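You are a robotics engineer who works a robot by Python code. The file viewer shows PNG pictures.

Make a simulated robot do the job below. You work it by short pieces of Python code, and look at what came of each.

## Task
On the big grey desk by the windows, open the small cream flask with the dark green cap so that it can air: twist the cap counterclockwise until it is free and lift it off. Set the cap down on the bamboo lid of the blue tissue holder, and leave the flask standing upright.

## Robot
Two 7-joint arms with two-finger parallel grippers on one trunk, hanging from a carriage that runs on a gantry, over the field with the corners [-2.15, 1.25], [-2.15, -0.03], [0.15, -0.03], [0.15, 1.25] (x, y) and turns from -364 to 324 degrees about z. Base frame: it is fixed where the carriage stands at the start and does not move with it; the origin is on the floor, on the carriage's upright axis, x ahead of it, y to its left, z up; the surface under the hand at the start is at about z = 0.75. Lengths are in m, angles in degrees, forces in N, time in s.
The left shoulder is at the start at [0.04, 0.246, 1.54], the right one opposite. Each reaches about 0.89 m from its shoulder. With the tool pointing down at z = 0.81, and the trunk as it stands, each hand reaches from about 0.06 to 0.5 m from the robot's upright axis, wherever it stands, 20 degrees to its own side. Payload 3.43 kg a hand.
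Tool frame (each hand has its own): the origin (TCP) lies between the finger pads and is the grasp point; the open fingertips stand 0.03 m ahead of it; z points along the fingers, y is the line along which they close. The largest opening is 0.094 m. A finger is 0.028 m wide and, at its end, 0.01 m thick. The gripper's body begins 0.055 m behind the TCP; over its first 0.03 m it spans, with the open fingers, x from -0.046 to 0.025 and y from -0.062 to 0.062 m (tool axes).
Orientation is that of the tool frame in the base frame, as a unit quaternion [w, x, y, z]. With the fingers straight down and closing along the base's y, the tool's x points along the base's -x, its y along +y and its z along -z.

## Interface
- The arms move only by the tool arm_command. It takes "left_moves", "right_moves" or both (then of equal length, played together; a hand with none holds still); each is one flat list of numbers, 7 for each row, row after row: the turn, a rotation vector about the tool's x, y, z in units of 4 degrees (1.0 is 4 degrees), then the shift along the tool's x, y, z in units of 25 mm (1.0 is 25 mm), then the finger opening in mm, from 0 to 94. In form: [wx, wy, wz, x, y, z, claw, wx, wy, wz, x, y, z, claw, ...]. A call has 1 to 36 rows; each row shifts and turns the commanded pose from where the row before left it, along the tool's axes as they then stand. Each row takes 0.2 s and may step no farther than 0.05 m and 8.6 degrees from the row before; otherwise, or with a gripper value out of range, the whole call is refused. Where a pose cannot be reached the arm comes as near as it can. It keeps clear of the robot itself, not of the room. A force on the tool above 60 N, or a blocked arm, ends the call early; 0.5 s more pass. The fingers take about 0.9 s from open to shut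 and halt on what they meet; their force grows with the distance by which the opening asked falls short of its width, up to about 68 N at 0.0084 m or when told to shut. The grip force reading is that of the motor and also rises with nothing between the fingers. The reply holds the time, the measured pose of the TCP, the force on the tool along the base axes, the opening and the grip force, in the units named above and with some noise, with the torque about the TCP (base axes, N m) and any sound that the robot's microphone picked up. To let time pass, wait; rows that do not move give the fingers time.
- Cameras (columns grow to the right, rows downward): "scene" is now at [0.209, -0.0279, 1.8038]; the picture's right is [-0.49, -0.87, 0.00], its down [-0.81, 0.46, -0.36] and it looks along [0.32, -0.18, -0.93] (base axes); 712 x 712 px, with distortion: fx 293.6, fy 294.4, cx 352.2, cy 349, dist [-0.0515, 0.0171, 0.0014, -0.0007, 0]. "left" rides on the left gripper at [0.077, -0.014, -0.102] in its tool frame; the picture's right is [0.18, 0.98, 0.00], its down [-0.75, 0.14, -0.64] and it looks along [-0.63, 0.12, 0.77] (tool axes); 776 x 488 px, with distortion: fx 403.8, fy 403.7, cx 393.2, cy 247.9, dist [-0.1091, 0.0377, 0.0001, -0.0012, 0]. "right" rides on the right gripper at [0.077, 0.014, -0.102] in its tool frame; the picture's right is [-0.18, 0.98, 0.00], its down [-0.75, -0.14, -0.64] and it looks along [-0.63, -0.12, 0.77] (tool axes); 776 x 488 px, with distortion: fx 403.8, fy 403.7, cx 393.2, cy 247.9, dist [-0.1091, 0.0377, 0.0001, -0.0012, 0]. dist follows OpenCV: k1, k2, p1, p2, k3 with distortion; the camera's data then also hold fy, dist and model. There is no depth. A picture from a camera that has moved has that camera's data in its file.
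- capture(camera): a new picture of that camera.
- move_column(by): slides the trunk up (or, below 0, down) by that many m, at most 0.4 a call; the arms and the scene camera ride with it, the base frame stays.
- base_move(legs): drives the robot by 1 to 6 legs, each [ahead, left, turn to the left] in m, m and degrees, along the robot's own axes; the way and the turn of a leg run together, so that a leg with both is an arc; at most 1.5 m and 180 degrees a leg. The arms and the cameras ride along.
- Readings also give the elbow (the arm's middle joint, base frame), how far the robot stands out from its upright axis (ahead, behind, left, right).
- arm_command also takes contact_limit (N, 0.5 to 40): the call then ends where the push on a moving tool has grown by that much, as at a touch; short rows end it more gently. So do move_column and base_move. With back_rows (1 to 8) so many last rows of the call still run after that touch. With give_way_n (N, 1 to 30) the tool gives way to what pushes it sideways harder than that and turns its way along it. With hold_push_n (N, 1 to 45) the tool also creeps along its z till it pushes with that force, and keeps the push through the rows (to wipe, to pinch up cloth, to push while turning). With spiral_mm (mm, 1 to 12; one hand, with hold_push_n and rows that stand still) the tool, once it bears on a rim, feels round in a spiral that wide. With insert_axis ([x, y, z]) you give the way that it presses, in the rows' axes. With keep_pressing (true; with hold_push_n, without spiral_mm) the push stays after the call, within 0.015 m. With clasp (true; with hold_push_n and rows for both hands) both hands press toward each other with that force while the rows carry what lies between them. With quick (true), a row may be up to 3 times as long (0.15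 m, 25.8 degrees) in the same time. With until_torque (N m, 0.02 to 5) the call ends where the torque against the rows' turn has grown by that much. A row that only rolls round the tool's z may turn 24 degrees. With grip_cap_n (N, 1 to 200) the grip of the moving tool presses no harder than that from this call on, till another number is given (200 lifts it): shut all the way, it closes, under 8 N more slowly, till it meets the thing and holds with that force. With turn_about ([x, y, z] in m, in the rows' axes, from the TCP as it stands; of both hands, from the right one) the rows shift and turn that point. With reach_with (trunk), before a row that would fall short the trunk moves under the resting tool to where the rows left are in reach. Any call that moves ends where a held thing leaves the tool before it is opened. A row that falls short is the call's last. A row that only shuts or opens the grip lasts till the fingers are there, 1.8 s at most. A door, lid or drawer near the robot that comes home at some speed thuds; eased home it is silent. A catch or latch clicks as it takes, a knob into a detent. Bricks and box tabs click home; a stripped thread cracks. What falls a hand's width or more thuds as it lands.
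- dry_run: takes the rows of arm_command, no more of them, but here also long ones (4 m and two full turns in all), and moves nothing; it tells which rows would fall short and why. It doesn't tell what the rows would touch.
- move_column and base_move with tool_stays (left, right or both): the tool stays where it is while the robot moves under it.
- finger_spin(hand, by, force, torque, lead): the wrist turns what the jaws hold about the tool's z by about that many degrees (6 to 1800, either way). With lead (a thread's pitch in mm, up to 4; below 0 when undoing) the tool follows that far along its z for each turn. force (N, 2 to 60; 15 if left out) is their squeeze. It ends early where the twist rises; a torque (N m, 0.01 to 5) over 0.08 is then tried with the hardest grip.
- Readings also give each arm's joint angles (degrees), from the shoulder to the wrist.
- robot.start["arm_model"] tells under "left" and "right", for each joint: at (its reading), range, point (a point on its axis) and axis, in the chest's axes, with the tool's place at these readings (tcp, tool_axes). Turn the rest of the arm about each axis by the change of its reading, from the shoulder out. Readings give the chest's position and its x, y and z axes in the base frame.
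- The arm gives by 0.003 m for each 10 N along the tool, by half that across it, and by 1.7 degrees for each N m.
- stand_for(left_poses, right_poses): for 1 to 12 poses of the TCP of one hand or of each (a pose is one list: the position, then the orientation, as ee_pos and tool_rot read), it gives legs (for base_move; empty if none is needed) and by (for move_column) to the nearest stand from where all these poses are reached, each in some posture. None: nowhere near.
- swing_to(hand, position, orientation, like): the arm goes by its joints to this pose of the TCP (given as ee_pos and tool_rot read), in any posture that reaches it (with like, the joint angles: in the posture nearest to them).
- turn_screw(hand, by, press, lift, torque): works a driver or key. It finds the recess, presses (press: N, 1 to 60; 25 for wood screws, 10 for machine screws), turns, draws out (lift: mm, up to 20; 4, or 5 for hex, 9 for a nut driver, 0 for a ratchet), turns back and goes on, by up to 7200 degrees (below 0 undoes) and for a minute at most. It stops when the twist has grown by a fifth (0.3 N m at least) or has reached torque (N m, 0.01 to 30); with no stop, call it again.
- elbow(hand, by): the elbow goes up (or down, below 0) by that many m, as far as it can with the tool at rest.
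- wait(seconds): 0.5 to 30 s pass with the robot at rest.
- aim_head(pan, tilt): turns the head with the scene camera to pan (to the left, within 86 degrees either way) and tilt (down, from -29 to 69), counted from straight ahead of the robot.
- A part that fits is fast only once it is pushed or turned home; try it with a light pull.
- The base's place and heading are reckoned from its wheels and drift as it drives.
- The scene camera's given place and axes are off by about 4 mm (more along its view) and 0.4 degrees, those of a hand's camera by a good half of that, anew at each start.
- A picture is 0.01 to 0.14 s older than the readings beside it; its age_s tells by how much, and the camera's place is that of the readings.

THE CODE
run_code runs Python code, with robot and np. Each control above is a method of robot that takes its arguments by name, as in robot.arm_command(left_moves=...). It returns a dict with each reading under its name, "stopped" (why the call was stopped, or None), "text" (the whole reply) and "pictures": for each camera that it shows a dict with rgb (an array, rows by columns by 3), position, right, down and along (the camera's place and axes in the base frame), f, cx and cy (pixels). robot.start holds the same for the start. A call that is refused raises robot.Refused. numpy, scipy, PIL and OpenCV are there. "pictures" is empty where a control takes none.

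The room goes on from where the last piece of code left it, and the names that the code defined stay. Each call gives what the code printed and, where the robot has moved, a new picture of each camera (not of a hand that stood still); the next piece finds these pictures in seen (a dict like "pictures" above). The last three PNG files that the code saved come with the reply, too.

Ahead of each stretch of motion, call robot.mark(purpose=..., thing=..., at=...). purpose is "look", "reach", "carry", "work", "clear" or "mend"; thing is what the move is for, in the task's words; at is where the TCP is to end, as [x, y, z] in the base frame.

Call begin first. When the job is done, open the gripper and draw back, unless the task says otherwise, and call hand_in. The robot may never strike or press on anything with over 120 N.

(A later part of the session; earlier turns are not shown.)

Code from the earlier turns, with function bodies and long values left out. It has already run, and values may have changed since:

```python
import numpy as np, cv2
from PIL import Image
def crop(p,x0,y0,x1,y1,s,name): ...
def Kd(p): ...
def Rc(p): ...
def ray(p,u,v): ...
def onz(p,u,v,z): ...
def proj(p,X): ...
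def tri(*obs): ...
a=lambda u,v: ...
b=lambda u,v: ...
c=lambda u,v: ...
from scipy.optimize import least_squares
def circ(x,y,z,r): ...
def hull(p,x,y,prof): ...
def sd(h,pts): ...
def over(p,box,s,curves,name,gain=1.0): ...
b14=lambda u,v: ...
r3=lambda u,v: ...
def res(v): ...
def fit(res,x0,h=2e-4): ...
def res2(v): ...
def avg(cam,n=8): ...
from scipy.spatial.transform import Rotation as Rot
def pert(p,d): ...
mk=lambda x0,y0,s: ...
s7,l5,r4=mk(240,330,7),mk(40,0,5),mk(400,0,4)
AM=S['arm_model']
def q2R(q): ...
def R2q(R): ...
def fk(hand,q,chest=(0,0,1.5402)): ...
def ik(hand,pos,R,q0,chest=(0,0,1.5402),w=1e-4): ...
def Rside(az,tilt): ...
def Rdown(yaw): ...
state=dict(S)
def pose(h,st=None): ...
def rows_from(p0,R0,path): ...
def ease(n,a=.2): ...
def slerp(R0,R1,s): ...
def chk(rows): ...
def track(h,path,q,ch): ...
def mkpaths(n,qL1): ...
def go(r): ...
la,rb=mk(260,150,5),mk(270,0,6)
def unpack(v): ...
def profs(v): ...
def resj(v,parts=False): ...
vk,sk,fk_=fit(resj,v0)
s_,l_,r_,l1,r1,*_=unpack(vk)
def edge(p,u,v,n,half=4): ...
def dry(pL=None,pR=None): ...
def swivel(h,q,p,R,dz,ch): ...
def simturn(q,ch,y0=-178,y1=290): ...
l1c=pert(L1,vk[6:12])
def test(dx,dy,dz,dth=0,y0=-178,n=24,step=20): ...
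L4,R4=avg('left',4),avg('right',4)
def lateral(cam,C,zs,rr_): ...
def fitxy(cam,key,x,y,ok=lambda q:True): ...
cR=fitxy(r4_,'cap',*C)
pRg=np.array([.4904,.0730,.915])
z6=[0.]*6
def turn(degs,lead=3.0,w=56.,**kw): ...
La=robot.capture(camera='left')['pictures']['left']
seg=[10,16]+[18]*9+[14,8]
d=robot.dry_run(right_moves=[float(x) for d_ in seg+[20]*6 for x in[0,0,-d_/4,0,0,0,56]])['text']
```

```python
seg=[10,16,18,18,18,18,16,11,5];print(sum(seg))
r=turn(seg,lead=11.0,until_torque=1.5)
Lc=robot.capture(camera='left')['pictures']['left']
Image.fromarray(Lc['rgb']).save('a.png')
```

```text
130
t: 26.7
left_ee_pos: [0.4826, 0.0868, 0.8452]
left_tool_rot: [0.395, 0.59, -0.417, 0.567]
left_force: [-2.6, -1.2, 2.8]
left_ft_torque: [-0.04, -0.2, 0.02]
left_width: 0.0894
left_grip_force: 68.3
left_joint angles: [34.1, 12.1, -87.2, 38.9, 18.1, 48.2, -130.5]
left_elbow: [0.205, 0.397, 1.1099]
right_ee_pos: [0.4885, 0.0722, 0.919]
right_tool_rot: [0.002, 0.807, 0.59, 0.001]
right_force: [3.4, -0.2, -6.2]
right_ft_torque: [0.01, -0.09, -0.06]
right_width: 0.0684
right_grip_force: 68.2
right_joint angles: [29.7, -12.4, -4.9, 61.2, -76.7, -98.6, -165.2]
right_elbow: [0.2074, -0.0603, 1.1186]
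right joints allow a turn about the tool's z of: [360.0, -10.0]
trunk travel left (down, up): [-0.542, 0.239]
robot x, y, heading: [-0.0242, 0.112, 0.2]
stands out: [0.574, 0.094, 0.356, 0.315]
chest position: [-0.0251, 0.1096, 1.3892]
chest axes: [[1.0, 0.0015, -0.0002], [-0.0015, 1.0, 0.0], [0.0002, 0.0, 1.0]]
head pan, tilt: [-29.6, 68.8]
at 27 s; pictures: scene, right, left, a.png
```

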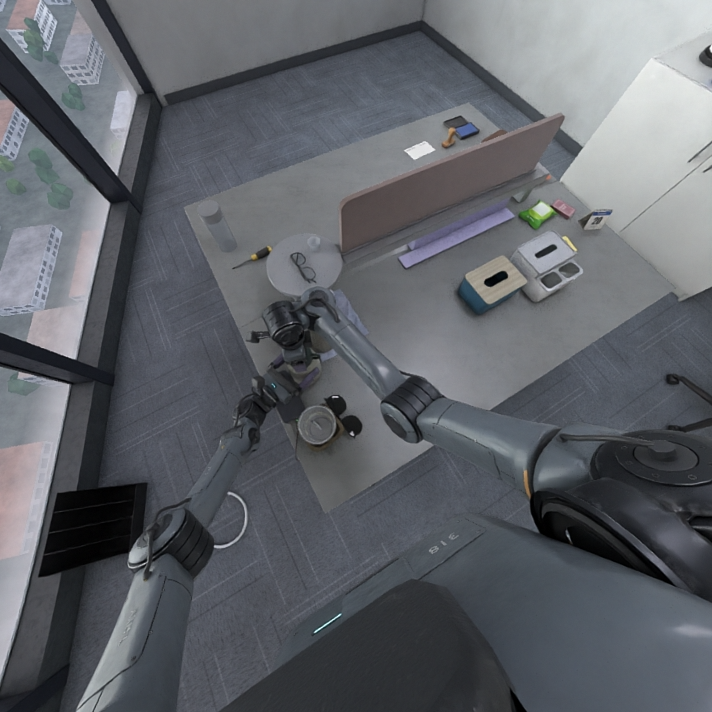

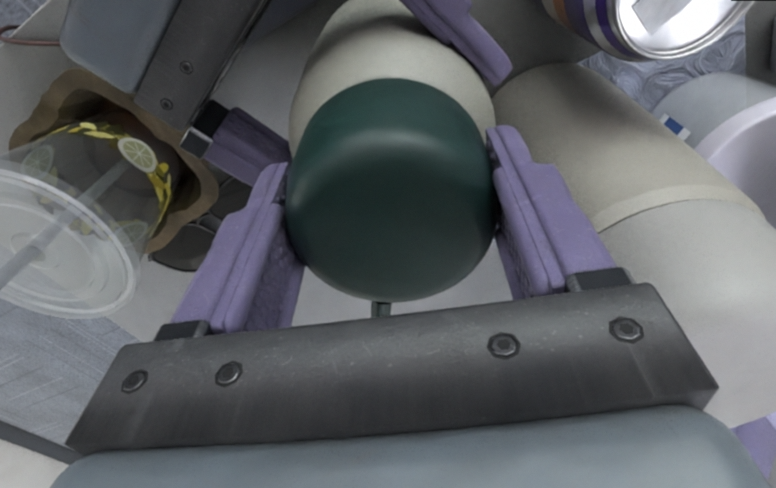

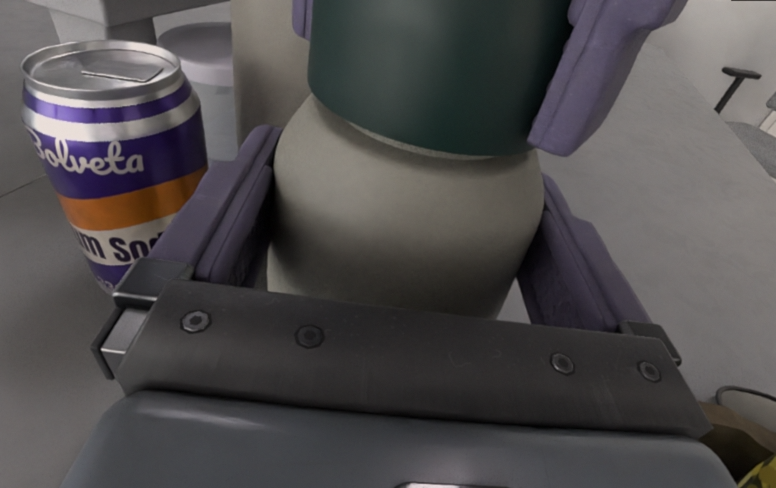

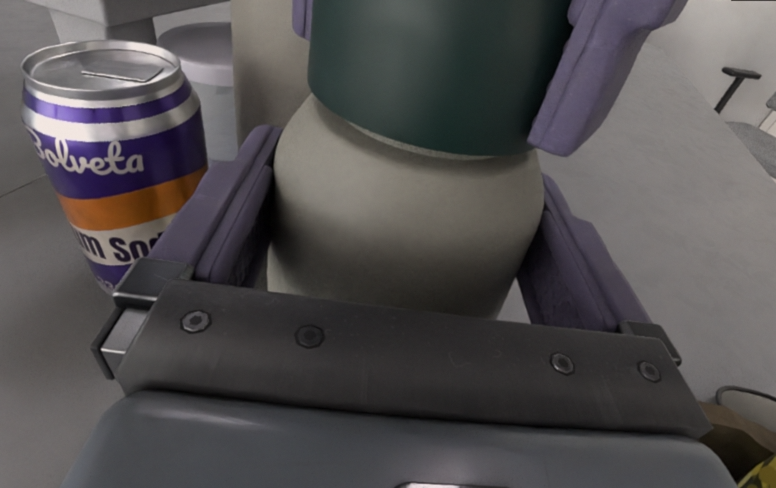

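```python
dd=[2,6,12,18]+[22]*13+[18,11,5,2,0];print(sum(dd))
dz=[.007,.013,.013,.007]+[0]*13+[0,-.008,-.014,-.013,-.0075]
rows=[0,0,0,0,0,0,84.]
for a_,z_ in zip(dd,dz): rows+=[0,0,a_/4,0,0,-z_/.025,84.]
rows=[float(x) for x in rows]
d=robot.dry_run(right_moves=rows)['text'];print(d)
d2=robot.dry_run(right_moves=rows+[float(x) for i in range(12) for x in[0,0,-30/4,0,0,0,56]])['text'];print(d2)
if 'every row' in d:
    robot.mark(purpose='reach',thing='dark green cap',at=[.4895,.0725,.9185])
    r=go(robot.arm_command(right_moves=rows))
```

```text
360
right hand would fall short: row 3, 4, 5, 6, 7, 8, 9, 10, 11, 12, 13, 14, 15, 16, 17, 18, 19, 20, 21 (row 3: the arm would meet the robot's body; short by 0.009 m and 4.0 degrees; another posture of the arm reaches the last pose; with reach_with the robot looks for a place from which the rows are in reach)
right hand would fall short: row 3, 4, 5, 6, 7, 8, 9, 10, 11, 12, 13, 14, 15, 16, 17, 18, 19, 20, 21, 24, 25, 26, 27, 28, 29, 30 (row 3: the arm would meet the robot's body; short by 0.009 m and 4.0 degrees; another posture of the arm reaches the last pose; with reach_with the robot looks for a place from which the rows are in reach)
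at 27 s; pictures: scene
```

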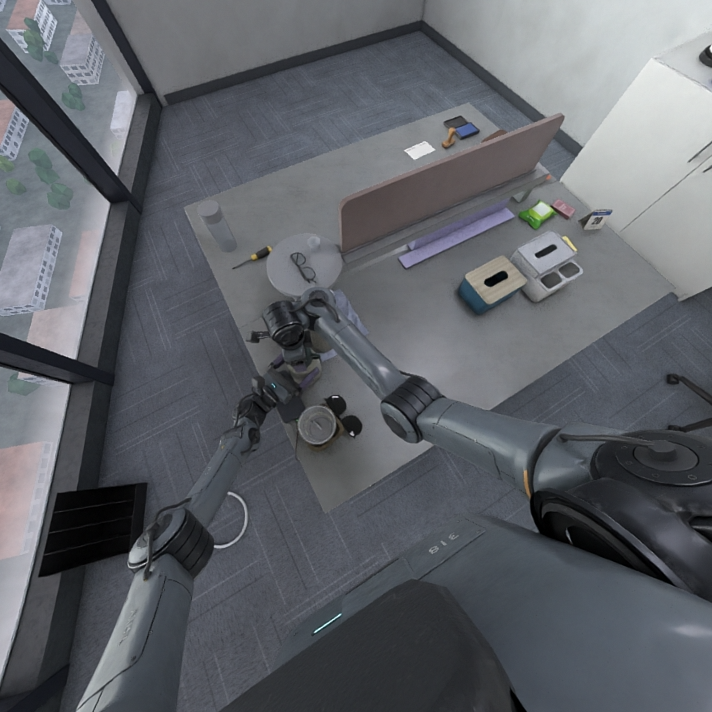

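```python
ch=np.array(state['chest position']);qn=np.array(state['right_joint angles']);pn=np.array([.4895,.0725,.921])
print('loop az',np.degrees(np.arctan2(*(onz(pert(R4,vk[12:18]),*mk(230,0,3)(469,665),.9)[:2]-cR[0])[::-1])))
def rw(dd,dz,w=84.):
    rows=[0,0,0,0,0,0,w]
    for a_,z_ in zip(dd,dz): rows+=[0,0,a_/4,0,0,-z_/.025,w]
    return [float(x) for x in rows]
def sim(dd,dz):
    q=qn;yaw=252;z=0
    for i,(a_,z_) in enumerate(zip(dd,dz)):
        yaw-=a_;z+=z_;q,e=ik('right',pn+[0,0,z],Rdown(yaw),q,ch)
        if i%2==1:print(i+2,yaw,round(z,3),np.round(q),round(q[1]+2+.4*q[0],1))
for dd,dz in [([14,22,16,6,6,14]+[22]*11+[20,13,5,2],[0,0,.004,.013,.015,.008]+[0]*11+[-.003,-.012,-.017,-.0105])]:
    print(sum(dd),sum(dz),robot.dry_run(right_moves=rw(dd,dz))['text']);sim(dd,dz)
```

```text
loop az 166.88327760010134
360 -0.002500000000000003 right hand would fall short: row 5, 14, 15, 16, 17, 18, 19, 20, 21, 22 (row 5: the arm would meet the robot's body; short by 0.007 m and 3.0 degrees; another posture of the arm reaches the last pose; with reach_with the robot looks for a place from which the rows are in reach)
3 216 0 [  26.  -13.   -7.   67.  -61.  -99. -144.] -0.2
5 194 0.017 [  24.  -14.   -6.   73.  -52. -103. -131.] -2.5
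7 174 0.04 [  23.  -15.   -7.   78.  -44. -107. -119.] -4.3
9 130 0.04 [  21.  -12.  -13.   80.  -25. -105.  -89.] -2.0
11 86 0.04 [  21.  -10.  -20.   82.   -6. -105.  -58.] 0.6
13 42 0.04 [  22.   -8.  -26.   81.   13. -105.  -27.] 3.2
15 -2 0.04 [  24.   -6.  -33.   80.   32. -106.    3.] 5.7
17 -46 0.04 [  28.   -5.  -39.   76.   50. -107.   34.] 8.0
19 -88 0.037 [  32.   -5.  -44.   71.   67. -110.   63.] 9.5
21 -106 0.008 [  30.  -10.  -39.   64.   73. -102.   72.] 4.3
at 27 s; pictures: scene
```

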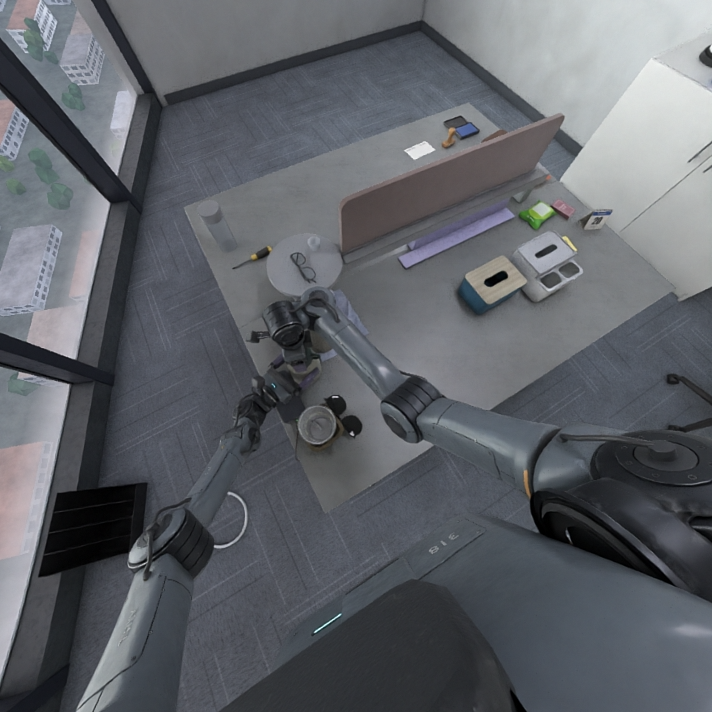

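```python
def ikfix(q,p,R,j,val):
    rg=np.array(AM['right']['range']);qs=np.clip(q,rg[:,0]+.1,rg[:,1]-.1)
    def f(q_):
        p_,Rq,J=fk('right',q_,ch); return np.r_[(p_-p)*10,Rot.from_matrix(Rq@R.T).as_rotvec(),(q_[j]-val)*.02,(q_-qs)*1e-5]
    o=least_squares(f,qs,bounds=(rg[:,0],rg[:,1]));return o.x,np.linalg.norm(o.fun[:6])
mg=lambda q:round(q[1]+3+.4*q[0],1)
for yaw in(252,200):
  q=qn
  for y_ in np.linspace(252,yaw,5): q,e=ik('right',pn,Rdown(y_),q,ch)
  qb=q;print('yaw',yaw,np.round(q),fk('right',q,ch)[2][3])
  for j3 in np.arange(-5,-70,-8):
    q,e=ikfix(q,pn,Rdown(yaw),2,j3);print('  ',np.round(q),round(e,3),mg(q),fk('right',q,ch)[2][3])
  q=qb
  for j5 in np.arange(-70,30,15):
    q,e=ikfix(q,pn,Rdown(yaw),4,j5);print(' 5',np.round(q),round(e,3),mg(q),fk('right',q,ch)[2][3])
```

```text
yaw 252 [  30.  -13.   -4.   61.  -77.  -99. -165.] [ 0.2063 -0.0586  1.1189]
   [  28.  -13.   -5.   64.  -70.  -99. -171.] 0.0 1.4 [ 0.1981 -0.0583  1.1134]
   [  27.  -10.  -11.   67.  -65.  -97. -172.] 0.063 3.4 [ 0.1923 -0.0699  1.1066]
   [  26.   -7.  -18.   70.  -61.  -95. -172.] 0.128 5.9 [ 0.1883 -0.0833  1.1014]
   [  25.   -4.  -24.   73.  -56.  -93. -172.] 0.193 8.8 [ 0.1855 -0.098   1.0974]
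   [  25.   -1.  -30.   75.  -50.  -91. -172.] 0.259 12.0 [ 0.1843 -0.1139  1.095 ]
   [  26.    2.  -37.   78.  -45.  -89. -172.] 0.326 15.5 [ 0.1846 -0.1309  1.0944]
   [  27.    6.  -43.   81.  -39.  -87. -172.] 0.393 19.2 [ 0.1867 -0.1484  1.0958]
   [  28.    9.  -50.   83.  -32.  -85. -172.] 0.459 23.2 [ 0.1907 -0.1663  1.0994]
   [  30.   12.  -57.   86.  -26.  -83. -172.] 0.525 27.3 [ 0.1964 -0.1838  1.1053]
 5 [  28.  -13.   -5.   64.  -70.  -99. -172.] 0.0 1.3 [ 0.1976 -0.0583  1.1131]
 5 [  26.   -9.  -15.   69.  -58.  -97. -172.] 0.124 4.0 [ 0.1873 -0.0736  1.1027]
 5 [  24.   -5.  -24.   74.  -46.  -95. -172.] 0.249 7.8 [ 0.1785 -0.0948  1.0938]
 5 [  23.    0.  -35.   79.  -34.  -92. -172.] 0.37 12.8 [ 0.1736 -0.1212  1.0886]
 5 [  24.    6.  -45.   84.  -21.  -89. -172.] 0.487 18.7 [ 0.1742 -0.1498  1.0889]
 5 [  26.   11.  -56.   87.   -7.  -86. -172.] 0.599 24.8 [ 0.181  -0.1767  1.095 ]
 5 [  30.   15.  -68.   89.    6.  -84. -172.] 0.706 30.4 [ 0.1932 -0.1983  1.1061]
yaw 200 [  25.  -12.   -8.   69.  -54.  -99. -134.] [ 0.1803 -0.0605  1.1018]
   [  28.  -13.   -5.   64.  -70.  -99. -119.] 0.0 1.4 [ 0.1981 -0.0583  1.1134]
   [  22.  -11.  -13.   74.  -34.  -99. -150.] 0.0 0.8 [ 0.1663 -0.0654  1.0929]
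   [  20.   -9.  -21.   76.   -5.  -99. -172.] 0.003 2.2 [ 0.1585 -0.0729  1.0874]
   [  21.   -7.  -27.   77.    0.  -98. -172.] 0.071 4.9 [ 0.162  -0.0835  1.087 ]
   [  22.   -4.  -33.   77.    6.  -98. -172.] 0.139 7.5 [ 0.1668 -0.0937  1.0878]
   [  24.   -2.  -39.   77.   12.  -98. -172.] 0.207 10.2 [ 0.1727 -0.1033  1.0896]
   [  25.   -0.  -46.   77.   18.  -98. -172.] 0.274 12.7 [ 0.1796 -0.112   1.0925]
   [  27.    1.  -52.   77.   24.  -98. -172.] 0.342 15.2 [ 0.1872 -0.1199  1.0963]
   [  29.    3.  -58.   77.   30.  -98. -172.] 0.41 17.5 [ 0.1955 -0.1267  1.101 ]
 5 [  28.  -13.   -5.   64.  -70.  -99. -120.] 0.0 1.3 [ 0.1976 -0.0583  1.1131]
 5 [  25.  -12.   -8.   69.  -55.  -99. -133.] 0.0 0.6 [ 0.1815 -0.0603  1.1025]
 5 [  22.  -11.  -11.   73.  -40.  -99. -145.] 0.0 0.6 [ 0.1698 -0.0639  1.0951]
 5 [  21.  -10.  -15.   75.  -25.  -99. -157.] 0.0 1.1 [ 0.1622 -0.0679  1.0903]
 5 [  20.   -9.  -19.   76.  -10.  -99. -169.] 0.0 1.9 [ 0.1586 -0.0716  1.0878]
 5 [  21.   -7.  -27.   77.    3.  -99. -172.] 0.083 4.6 [ 0.1619 -0.0817  1.0873]
 5 [  23.   -4.  -36.   77.   15.  -98. -172.] 0.201 8.0 [ 0.1685 -0.0942  1.0886]
at 27 s; pictures: none, as the robot has not moved
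```

```python
def rewind(lean,back=360,H=.04,shift=(0,0)):
    # rise, unwind, descend; lean and shift grow with the height
    mid=int(np.ceil((back-20-22)/21.)); 
    dd=[2,4,6,8]+[(back-42)/mid]*mid+[8,7,5,2]
    hs=[.15,.45,.8,1]+[1]*mid+[.85,.5,.15,0]
    yaw=252;path=[(pn,Rdown(252),84.)]
    for i,(a_,h_) in enumerate(zip(dd,hs)):
        yaw-=a_;k=h_
        p=pn+[shift[0]*k,shift[1]*k,H*h_]-np.array([0,0,.0025])*(1-h_)*(i>5)
        path.append((p,Rot.from_rotvec(np.radians([lean[0]*k,lean[1]*k,0])).as_matrix()@Rdown(yaw),84.))
    return path
def margin(path,q=qn,show=False):
    m=[]
    for p,R,w in path:
        q,e=ik('right',p,R,q,ch);m.append(mg(q)-e*100)
        if show:print(np.round(q),m[-1])
    return min(m[2:]),q
for lean in[(0,0),(0,-4),(0,-7),(-4,0),(4,0),(-4,-4),(-6,-3),(-7,0),(4,-4)]:
    print(lean,margin(rewind(lean)))
```

```text
(0, 0) (np.float64(-6.200336894867868), array([ 28.7054, -11.2851, -35.7668,  63.3058,  70.0354, -98.6507,
        74.6694]))
(0, -4) (np.float64(-4.700462372664885), array([ 28.6677, -11.2537, -35.7634,  63.3826,  69.8459, -98.6591,
        74.8497]))
(0, -7) (np.float64(-2.9006188469085483), array([ 28.8213, -11.3828, -35.7738,  63.0689,  70.616 , -98.623 ,
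        74.1151]))
(-4, 0) (np.float64(-4.800393862386742), array([ 28.6861, -11.2689, -35.7652,  63.3452,  69.9382, -98.6551,
        74.7621]))
(4, 0) (np.float64(-7.800277117415499), array([ 28.7767, -11.345 , -35.7716,  63.1603,  70.3928, -98.6339,
        74.3285]))
(-4, -4) (np.float64(-3.300515040595752), array([ 28.5469, -11.1546, -35.7498,  63.6271,  69.2373, -98.6847,
        75.4268]))
(-6, -3) (np.float64(-3.1005009825864738), array([ 28.5385, -11.1477, -35.7488,  63.6441,  69.1948, -98.6864,
        75.467 ]))
(-7, 0) (np.float64(-3.8004314046944025), array([ 28.7108, -11.2894, -35.7674,  63.295 ,  70.0619, -98.6496,
        74.6444]))
(4, -4) (np.float64(-6.200390874269913), array([ 28.8427, -11.4011, -35.7746,  63.0249,  70.7229, -98.6176,
        74.0126]))
at 27 s; pictures: none, as the robot has not moved
```

```python
print('loop top',tri((l1c,*la(850,425)),(l_,*l5(432,50)),(r1,*rb(726,520))))
def rewind(lean,back=360,H=.043):
    dd=[12,20,18,8,4,4,10,18];hs=[0,0,.04,.25,.6,.9,1,1];ks=[0,0,.1,.35,.7,1,1,1]
    tail=[14,8,5,2];rest=back-sum(dd)-sum(tail);mid=int(np.ceil(rest/22.))
    dd+= [rest/mid]*mid+tail;hs+=[1]*mid+[.85,.5,.15,0];ks+=list(np.clip(np.linspace(.9,-.5,mid),0,1))+[0]*4
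    yaw=252;path=[(pn,Rdown(252),84.)]
    for i,(a_,h_,k) in enumerate(zip(dd,hs,ks)):
        yaw-=a_
        p=pn+[0,0,H*h_]-np.array([0,0,.0025])*(1-h_)*(i>8)
        path.append((p,Rot.from_rotvec(np.radians([lean[0]*k,lean[1]*k,0])).as_matrix()@Rdown(yaw),84.))
    return path
for lean in[(-3,-5),(-4,-7),(-6,-8)]:
    path=rewind(lean);rows=rows_from(pn,Rdown(252),path)
    print(lean,margin(path),chk(rows),robot.dry_run(right_moves=rows)['text'])
margin(rewind((-4,-7)),show=True)
```

```text
loop top (array([0.456 , 0.0819, 0.9151]), [0.0015159389675184695, 0.0013758832077045981, 0.001001367093281519])
(-3, -5) (np.float64(-0.2003459028203569), array([ 29.1246, -11.648 , -35.7704,  62.44  ,  72.1231, -98.5385,
        72.6614])) (24, np.float64(21.560731440747848), np.float64(0.015925000000000078)) right hand would fall short: row 15, 16, 17, 18, 19, 20, 21, 22, 23, 24 (row 15: the arm would meet the robot's body; short by 0.0 m and 7.0 degrees; another posture of the arm reaches the last pose; with reach_with the robot looks for a place from which the rows are in reach)
(-4, -7) (np.float64(0.7988562995982861), array([ 29.1513, -11.672 , -35.7685,  62.384 ,  72.255 , -98.5301,
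        72.5331])) (24, np.float64(21.574650945756485), np.float64(0.015925000000000078)) right hand would fall short: row 15, 16, 17, 18, 19, 20, 21, 22, 23, 24 (row 15: the arm would meet the robot's body; short by 0.0 m and 18.0 degrees; another posture of the arm reaches the last pose; with reach_with the robot looks for a place from which the rows are in reach)
(-6, -8) (np.float64(0.8988219604302927), array([ 29.1842, -11.7018, -35.7657,  62.3151,  72.4171, -98.5196,
        72.3752])) (24, np.float64(21.59035572905761), np.float64(0.015925000000000078)) right hand would fall short: row 15, 16, 17, 18, 19, 20, 21, 22, 23, 24 (row 15: the arm would meet the robot's body; short by 0.0 m and 7.0 degrees; another posture of the arm reaches the last pose; with reach_with the robot looks for a place from which the rows are in reach)
[  30.  -13.   -4.   61.  -77.  -99. -165.] 1.9998652611630083
[  28.  -13.   -5.   63.  -71.  -99. -158.] 1.4993510827079979
[  26.  -13.   -6.   67.  -63. -100. -146.] 0.8988852343169353
[  25.  -12.   -9.   70.  -55.  -99. -135.] 0.7988562995982861
[  23.  -11.  -11.   73.  -51. -100. -129.] 0.899324820243864
[  22.  -11.  -13.   77.  -50. -102. -125.] 0.9994976376195691
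[  22.  -10.  -15.   80.  -49. -103. -121.] 1.399526623808159
[  21.  -10.  -16.   82.  -44. -103. -115.] 1.4994169495057876
[  21.   -9.  -18.   83.  -37. -103. -102.] 2.4988223453568135
[  20.   -8.  -20.   84.  -27. -103.  -88.] 3.0987381994606125
[  20.   -8.  -22.   84.  -18. -103.  -74.] 3.5987916063334784
[  21.   -7.  -24.   84.   -9. -103.  -60.] 4.098793505392598
[  21.   -7.  -26.   84.    0. -103.  -46.] 4.598794853466053
[  22.   -6.  -28.   83.   10. -104.  -31.] 5.298795915629551
[  23.   -6.  -30.   82.   19. -105.  -17.] 5.898796357750142
[  24.   -6.  -32.   81.   28. -106.   -3.] 6.598795216219657
[  25.   -6.  -34.   79.   37. -107.   12.] 7.598730533844346
[  27.   -5.  -37.   77.   46. -107.   27.] 8.79867361139817
[  29.   -5.  -40.   75.   55. -109.   42.] 9.898645896584473
[  31.   -4.  -43.   73.   63. -110.   57.] 10.998597073420992
[  32.   -5.  -44.   70.   69. -110.   67.] 10.599232836590314
[  31.   -8.  -42.   67.   72. -106.   70.] 7.89960345907119
[  30.  -10.  -38.   64.   72. -101.   72.] 4.499342348055205
[ 29. -12. -36.  62.  72. -99.  73.] 2.999663630817369
at 27 s; pictures: scene
```

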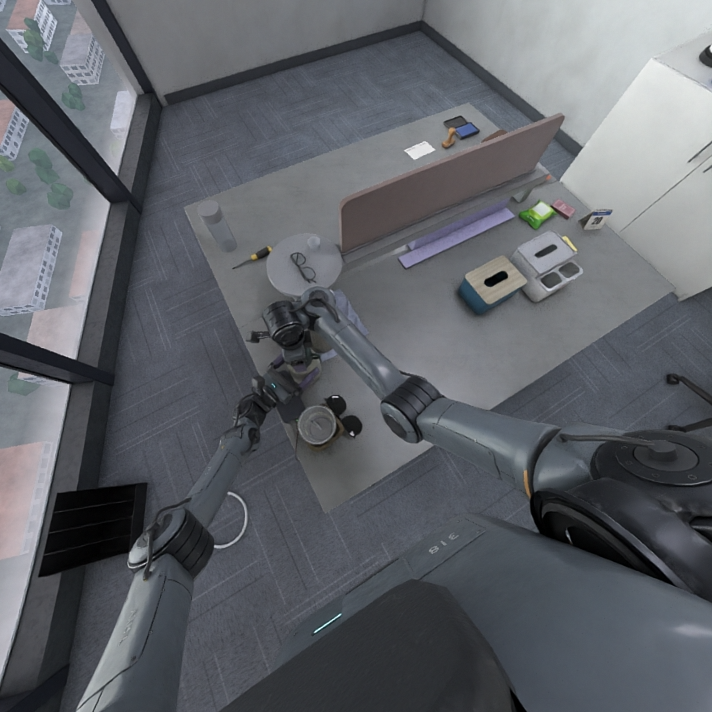

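```python
def rewind(lean,back=360,H=.044):
    dd=[12,20,18,8,4,4,8,18];hs=[0,0,.04,.25,.6,.9,1,1];ks=[0,0,.1,.35,.7,1,1,1]
    tail=[8,7,6,5,2];rest=back-sum(dd)-sum(tail);mid=int(np.ceil(rest/22.5))
    dd+= [rest/mid]*mid+tail;hs+=[1]*mid+[1,.8,.45,.15,0];ks+=[1]*mid+[.6,.2,0,0,0]
    path=[(pn,Rdown(252),84.)];yaw=252
    for i,(a_,h_,k) in enumerate(zip(dd,hs,ks)):
        yaw-=a_
        p=pn+[0,0,H*h_]-np.array([0,0,.0025])*(1-h_)*(i>8)
        path.append((p,Rot.from_rotvec(np.radians([lean[0]*k,lean[1]*k,0])).as_matrix()@Rdown(yaw),84.))
    return path
path=rewind((-3,-6.5));rows=rows_from(pn,Rdown(252),path)
print(np.round(np.reshape(rows,(-1,7)),2))
d=robot.dry_run(right_moves=rows)['text'];print(d)
print(robot.dry_run(right_moves=rows+[float(x) for i in range(10) for x in[0,0,-35/4,0,0,-.02,56]])['text'])
if 'every row' in d:
    robot.mark(purpose='reach',thing='dark green cap',at=[.4895,.0725,.9185])
    try: r=go(robot.arm_command(right_moves=rows))
    except robot.Refused as e: print('refused',e)
```

```text
[[ 0.    0.    0.    0.    0.    0.   84.  ]
 [ 0.    0.    3.    0.    0.    0.   84.  ]
 [ 0.    0.    5.    0.    0.    0.   84.  ]
 [-0.15  0.1   4.5   0.    0.   -0.07 84.  ]
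 [-0.3   0.33  2.    0.    0.   -0.37 84.  ]
 [-0.38  0.5   1.    0.02  0.02 -0.62 84.  ]
 [-0.29  0.45  1.    0.04  0.03 -0.53 84.  ]
 [ 0.   -0.    2.    0.02  0.01 -0.17 84.  ]
 [-0.   -0.    4.5   0.    0.    0.   84.  ]
 [ 0.    0.    5.45  0.    0.    0.   84.  ]
 [ 0.   -0.    5.45  0.    0.    0.   84.  ]
 [-0.    0.    5.45  0.    0.    0.   84.  ]
 [ 0.    0.    5.45  0.    0.    0.   84.  ]
 [ 0.   -0.    5.45  0.    0.    0.   84.  ]
 [-0.    0.    5.45  0.    0.    0.   84.  ]
 [ 0.    0.    5.45  0.    0.    0.   84.  ]
 [-0.   -0.    5.45  0.    0.    0.   84.  ]
 [-0.    0.    5.45  0.    0.    0.   84.  ]
 [ 0.   -0.    5.45  0.    0.    0.   84.  ]
 [ 0.    0.    5.45  0.    0.    0.   84.  ]
 [ 0.62  0.37  2.    0.    0.    0.   84.  ]
 [ 0.66  0.28  1.75  0.01 -0.02  0.37 84.  ]
 [ 0.34  0.1   1.5   0.01 -0.02  0.65 84.  ]
 [ 0.    0.    1.25  0.    0.    0.56 84.  ]
 [ 0.    0.    0.5   0.    0.    0.28 84.  ]]
right hand would fall short: row 15, 16, 17, 18, 19, 20, 21, 22, 23, 24, 25 (row 15: the arm would meet the robot's body; short by 0.0 m and 21.0 degrees; another posture of the arm reaches the last pose; with reach_with the robot looks for a place from which the rows are in reach)
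right hand would fall short: row 15, 16, 17, 18, 19, 20, 21, 22, 23, 24, 25, 26, 27, 28, 29 (row 15: the arm would meet the robot's body; short by 0.0 m and 21.0 degrees; another posture of the arm reaches the last pose; with reach_with the robot looks for a place from which the rows are in reach)
at 27 s; pictures: scene
```

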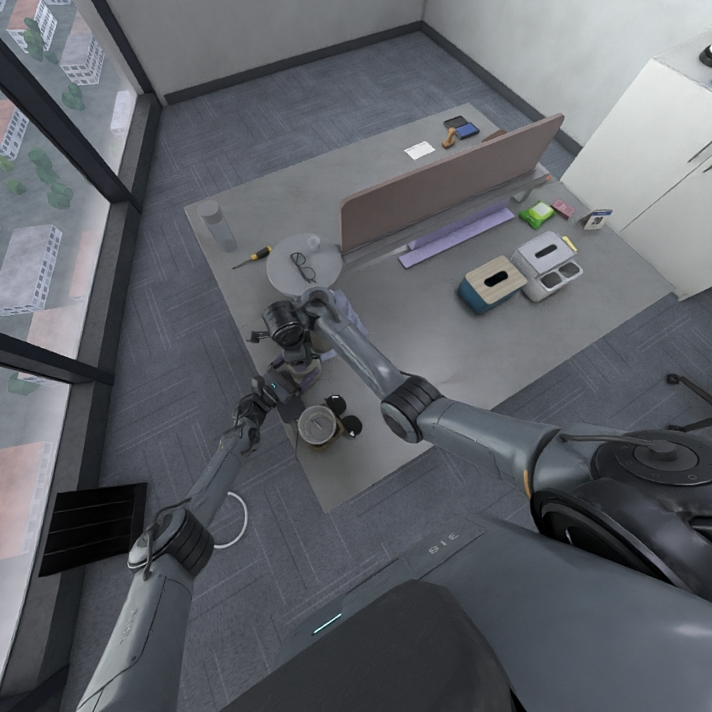

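```python
def rewind(l2,back=360,H=.044):
    l1_=np.array([-3,-6.5]);l2=np.array(l2,float)
    dd=[12,20,18,8,4,4,8,18];hs=[0,0,.04,.25,.6,.9,1,1];ls=[l1_*k for k in[0,0,.1,.35,.7,1,1,1]]
    tail=[7,7,6,5,2];rest=back-sum(dd)-sum(tail);mid=int(np.ceil(rest/22.5))
    dd+= [rest/mid]*mid+tail;hs+=[1]*mid+[1,.8,.45,.15,0]
    ls+=[l1_+(l2-l1_)*min(1,(i+1)/4) for i in range(mid-3)]+[l2*k for k in(.85,.7,.55,.35,.15,0,0,0)]
    path=[(pn,Rdown(252),84.)];yaw=252
    for i,(a_,h_,l) in enumerate(zip(dd,hs,ls)):
        yaw-=a_
        p=pn+[0,0,H*h_]-np.array([0,0,.0025])*(1-h_)*(i>8)
        path.append((p,Rot.from_rotvec(np.radians([l[0],l[1],0])).as_matrix()@Rdown(yaw),84.))
    return path
for l2_ in[(1,-8),(2,-10),(2,-12)]:
    path=rewind(l2_);rows=rows_from(pn,Rdown(252),path)
    d=robot.dry_run(right_moves=rows)['text'];print(l2_,d)
    if 'every row' in d:break
margin(path,show=True)
print(robot.dry_run(right_moves=rows+[float(x) for i in range(10) for x in[0,0,-35/4,0,0,-.02,56]])['text'])
if 'every row' in d:
    robot.mark(purpose='reach',thing='dark green cap',at=[.4895,.0725,.9185])
    try: r=go(robot.arm_command(right_moves=rows))
    except robot.Refused as e: print('refused',e)
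```

```text
(1, -8) every row is in reach
[  30.  -13.   -4.   61.  -77.  -99. -165.] 1.9998652611630083
[  28.  -13.   -5.   63.  -71.  -99. -158.] 1.4993510827079979
[  26.  -13.   -6.   67.  -63. -100. -146.] 0.8988852343169353
[  25.  -12.   -9.   70.  -55.  -99. -135.] 0.7988743319821028
[  23.  -12.  -10.   73.  -52. -100. -129.] 0.5993711736869272
[  22.  -11.  -12.   77.  -50. -102. -126.] 0.3995599408552543
[  22.  -11.  -13.   80.  -49. -103. -122.] 0.4995815606958162
[  21.  -11.  -14.   82.  -45. -104. -117.] 0.4995476319525747
[  21.  -10.  -17.   83.  -38. -103. -105.] 1.4988166129709304
[  20.   -9.  -19.   85.  -28. -102.  -90.] 2.3986242532852
[  19.   -7.  -21.   86.  -19. -101.  -75.] 3.0986350779401115
[  18.   -7.  -23.   87.  -10. -100.  -61.] 3.798641608083293
[ 18.  -6. -25.  88.   0. -99. -46.] 4.398646337863687
[ 19.  -5. -28.  88.  10. -99. -31.] 5.498535753632511
[ 19.  -4. -31.  87.  20. -99. -16.] 6.498533698848256
[  21.   -4.  -34.   87.   29. -100.   -2.] 7.498528503530493
[  22.   -3.  -37.   85.   39. -100.   13.] 8.298517466719659
[  24.   -3.  -39.   83.   48. -102.   28.] 9.19850188518575
[  27.   -4.  -42.   80.   57. -104.   43.] 10.098462759241615
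[  29.   -4.  -44.   77.   66. -106.   59.] 11.098396973127752
[  31.   -4.  -45.   75.   68. -109.   64.] 11.499389864080973
[  31.   -5.  -44.   71.   70. -108.   68.] 10.299631323129534
[  31.   -8.  -41.   67.   71. -105.   70.] 7.499566819851205
[  30.  -10.  -38.   64.   72. -101.   72.] 4.59945075917325
[ 29. -12. -36.  63.  72. -99.  73.] 2.999662468961458
every row is in reach
t: 33.3
left_ee_pos: [0.4852, 0.0871, 0.8449]
left_tool_rot: [0.396, 0.59, -0.417, 0.567]
left_force: [-0.6, 1.6, 1.8]
left_ft_torque: [0.19, 0.08, 0.03]
left_width: 0.0894
left_grip_force: 68.1
left_joint angles: [34.0, 11.9, -87.0, 38.4, 18.0, 48.5, -130.4]
left_elbow: [0.2039, 0.3958, 1.1097]
right_ee_pos: [0.4899, 0.0731, 0.9176]
right_tool_rot: [0.002, 0.808, 0.589, 0.0]
right_force: [0.4, 0.4, 0.5]
right_ft_torque: [-0.01, -0.01, -0.04]
right_width: 0.0842
right_grip_force: 0.0
right_joint angles: [29.1, -11.8, -35.4, 62.3, 71.7, -98.1, 72.7]
right_elbow: [0.1987, -0.0467, 1.1155]
right joints allow a turn about the tool's z of: [110.0, -360.0]
trunk travel left (down, up): [-0.542, 0.239]
robot x, y, heading: [-0.0242, 0.112, 0.2]
stands out: [0.576, 0.094, 0.355, 0.314]
chest position: [-0.025, 0.1097, 1.3894]
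chest axes: [[1.0, 0.0015, 0.0], [-0.0015, 1.0, 0.0002], [0.0, -0.0002, 1.0]]
head pan, tilt: [-29.6, 68.8]
at 33 s; pictures: scene, right, left
```

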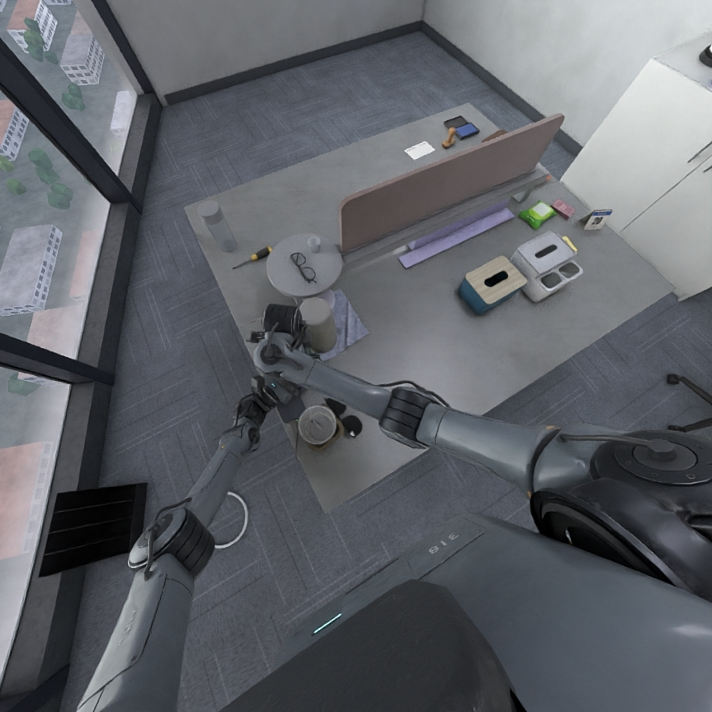

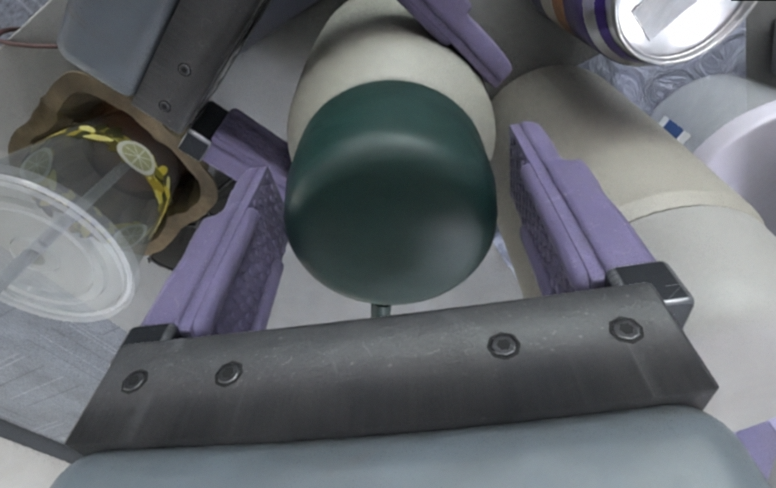

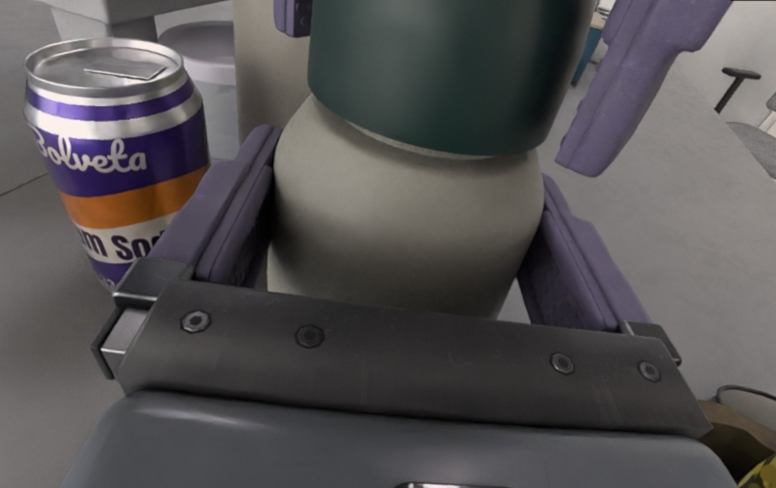

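```python
robot.mark(purpose='work',thing='dark green cap',at=[.4895,.0725,.921])
seg=[6,12,18,18,18,18,18,18,14,10];print(sum(seg))
rows=[0,0,0,0,0,0,56.]*1
for i,d_ in enumerate(seg): rows+=[0,0,-d_/4,0,0,-(4.0*d_/360+(0.5 if i<4 else 0))/25,56.]
r=go(robot.arm_command(right_moves=[0,0,0,0,0,0,56.]))
if state['right_width']<.071 and state['right_grip_force']>50:
    r=go(robot.arm_command(right_moves=[float(x) for x in rows[7:]],until_torque=1.5))
Image.fromarray(robot.capture(camera='left')['pictures']['left']['rgb']).save('a.png')
```

```text
150
t: 34.0
left_ee_pos: [0.4854, 0.087, 0.845]
left_tool_rot: [0.396, 0.591, -0.417, 0.566]
left_force: [1.1, -1.2, -0.9]
left_mean force: [0.33, 0.36, 0.32]
left_ft_torque: [-0.02, -0.12, 0.04]
left_width: 0.0894
left_grip_force: 67.8
left_joint angles: [34.1, 11.9, -87.1, 38.5, 17.9, 48.4, -130.4]
left_elbow: [0.207, 0.3977, 1.1089]
right_ee_pos: [0.4897, 0.0726, 0.9175]
right_tool_rot: [0.0, 0.808, 0.589, -0.001]
right_force: [-1.9, 1.2, -1.6]
right_mean force: [-0.4, 0.09, -0.32]
right_ft_torque: [0.04, 0.06, 0.03]
right_width: 0.0686
right_grip_force: 67.5
right_joint angles: [29.1, -11.7, -35.4, 62.3, 71.7, -98.2, 72.6]
right_elbow: [0.1987, -0.0467, 1.1155]
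right joints allow a turn about the tool's z of: [110.0, -360.0]
trunk travel left (down, up): [-0.542, 0.239]
robot x, y, heading: [-0.0242, 0.112, 0.2]
stands out: [0.576, 0.094, 0.355, 0.314]
chest position: [-0.025, 0.1097, 1.3894]
chest axes: [[1.0, 0.0015, -0.0001], [-0.0015, 1.0, 0.0001], [0.0001, -0.0001, 1.0]]
head pan, tilt: [-29.6, 68.8]
t: 36.4
left_ee_pos: [0.4851, 0.0869, 0.8449]
left_tool_rot: [0.395, 0.591, -0.417, 0.567]
left_force: [-0.2, 0.7, 0.2]
left_ft_torque: [-0.04, 0.0, -0.02]
left_width: 0.0894
left_grip_force: 68.2
left_joint angles: [34.1, 11.9, -87.1, 38.5, 18.0, 48.5, -130.5]
left_elbow: [0.207, 0.3977, 1.1089]
right_ee_pos: [0.49, 0.0724, 0.9213]
right_tool_rot: [0.002, -0.361, 0.933, -0.002]
right_force: [-0.2, 0.3, -0.6]
right_ft_torque: [0.01, 0.0, -0.03]
right_width: 0.0686
right_grip_force: 68.3
right_joint angles: [20.4, -8.4, -22.9, 76.8, 1.9, -98.6, -19.9]
right_elbow: [0.1584, -0.0739, 1.0897]
right joints allow a turn about the tool's z of: [260.0, -220.0]
trunk travel left (down, up): [-0.542, 0.239]
robot x, y, heading: [-0.0242, 0.112, 0.2]
stands out: [0.572, 0.094, 0.355, 0.311]
chest position: [-0.025, 0.1096, 1.3894]
chest axes: [[1.0, 0.0015, -0.0001], [-0.0015, 1.0, 0.0001], [0.0001, -0.0001, 1.0]]
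head pan, tilt: [-29.6, 68.8]
at 36 s; pictures: scene, right, a.png
```

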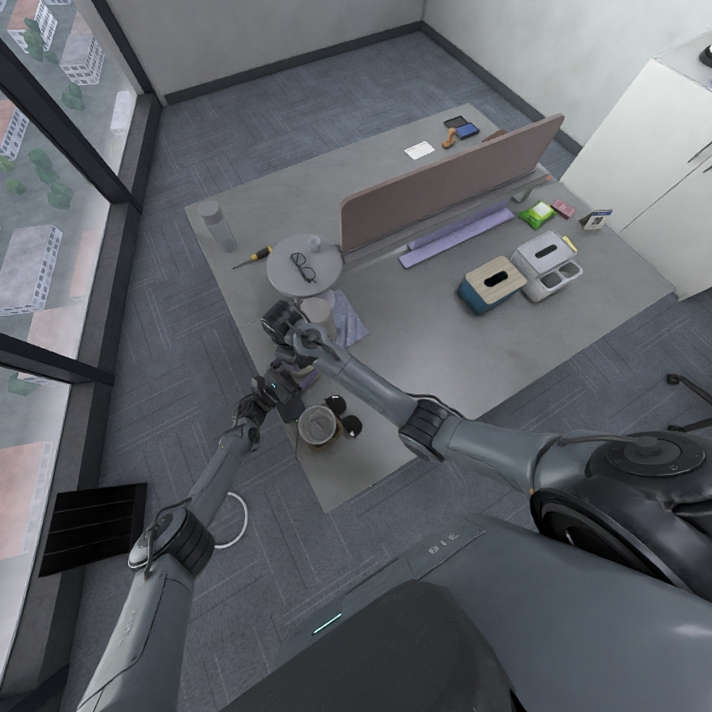

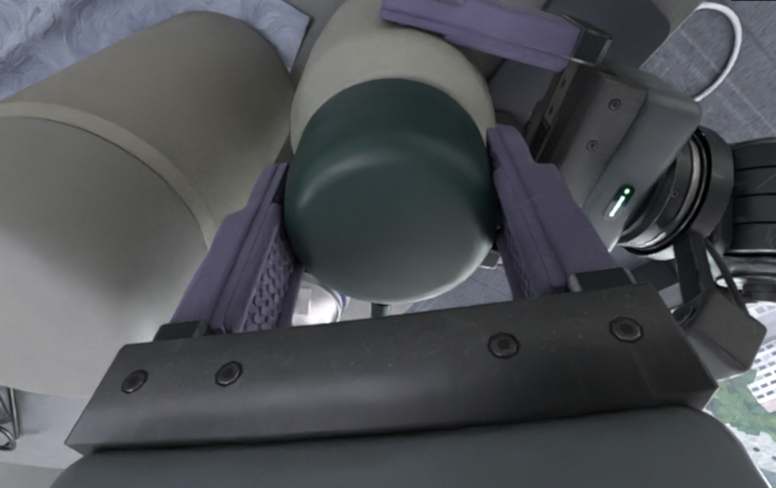

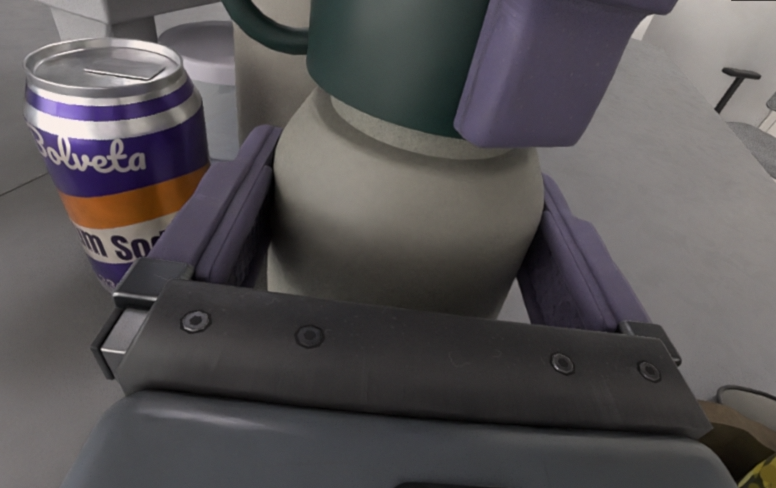

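```python
dd=[6,9,10,9,6,3,2];dz=[.002,.004,.007,.009,.009,.007,.004]
rows=[float(x) for a_,z_ in zip(dd,dz) for x in[0,0,-a_/4,0,0,-z_/.025,56]]
d=robot.dry_run(right_moves=rows)['text'];print(d)
if 'every row' in d:
    robot.mark(purpose='carry',thing='dark green cap',at=[.49,.0724,.963])
    r=go(robot.arm_command(right_moves=rows,contact_limit=6))
    Image.fromarray(robot.capture(camera='left')['pictures']['left']['rgb']).save('a.png')
```

```text
every row is in reach
Traceback (most recent call last):
  File "code37", line 7, in <module>
    r=go(robot.arm_command(right_moves=rows,contact_limit=6))
         ~~~~~~~~~~~~~~~~~^^^^^^^^^^^^^^^^^^^^^^^^^^^^^^^^^^
Refused: row 2 steps farther than a row can; nothing moved
at 36 s; pictures: scene
```

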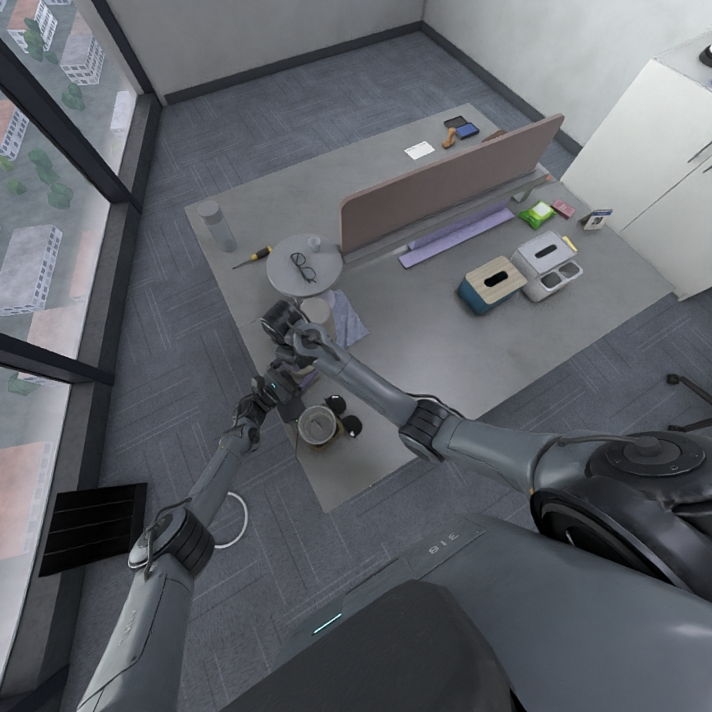

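```python
dd=[6,8,8,8,7,5,3];dz=[.002,.004,.007,.009,.009,.007,.004]
rows=[float(x) for a_,z_ in zip(dd,dz) for x in[0,0,-a_/4,0,0,-z_/.025,56]]
d=robot.dry_run(right_moves=rows)['text'];print(d)
if 'every row' in d:
    robot.mark(purpose='carry',thing='dark green cap',at=[.49,.0724,.963])
    r=go(robot.arm_command(right_moves=rows,contact_limit=6))
    Image.fromarray(robot.capture(camera='left')['pictures']['left']['rgb']).save('a.png')
```

```text
every row is in reach
t: 38.7
left_ee_pos: [0.4851, 0.0869, 0.8449]
left_tool_rot: [0.396, 0.59, -0.416, 0.567]
left_force: [-0.4, 0.5, 0.8]
left_ft_torque: [0.03, -0.12, 0.04]
left_width: 0.0894
left_grip_force: 67.8
left_joint angles: [34.0, 11.9, -87.1, 38.5, 18.0, 48.5, -130.5]
left_elbow: [0.207, 0.3977, 1.1089]
right_ee_pos: [0.4897, 0.0721, 0.9642]
right_tool_rot: [0.002, -0.689, 0.725, -0.002]
right_force: [0.0, 0.5, -0.8]
right_ft_torque: [-0.01, 0.03, -0.01]
right_width: 0.0686
right_grip_force: 67.3
right_joint angles: [20.9, -11.5, -15.5, 81.5, -18.6, -105.3, -50.4]
right_elbow: [0.1585, -0.0594, 1.0922]
right joints allow a turn about the tool's z of: [20.0, 0.0]
trunk travel left (down, up): [-0.542, 0.239]
robot x, y, heading: [-0.0242, 0.112, 0.2]
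stands out: [0.572, 0.094, 0.355, 0.314]
chest position: [-0.025, 0.1096, 1.3894]
chest axes: [[1.0, 0.0015, 0.0], [-0.0015, 1.0, 0.0], [0.0, 0.0, 1.0]]
head pan, tilt: [-29.6, 68.8]
at 39 s; pictures: scene, right, a.png
```

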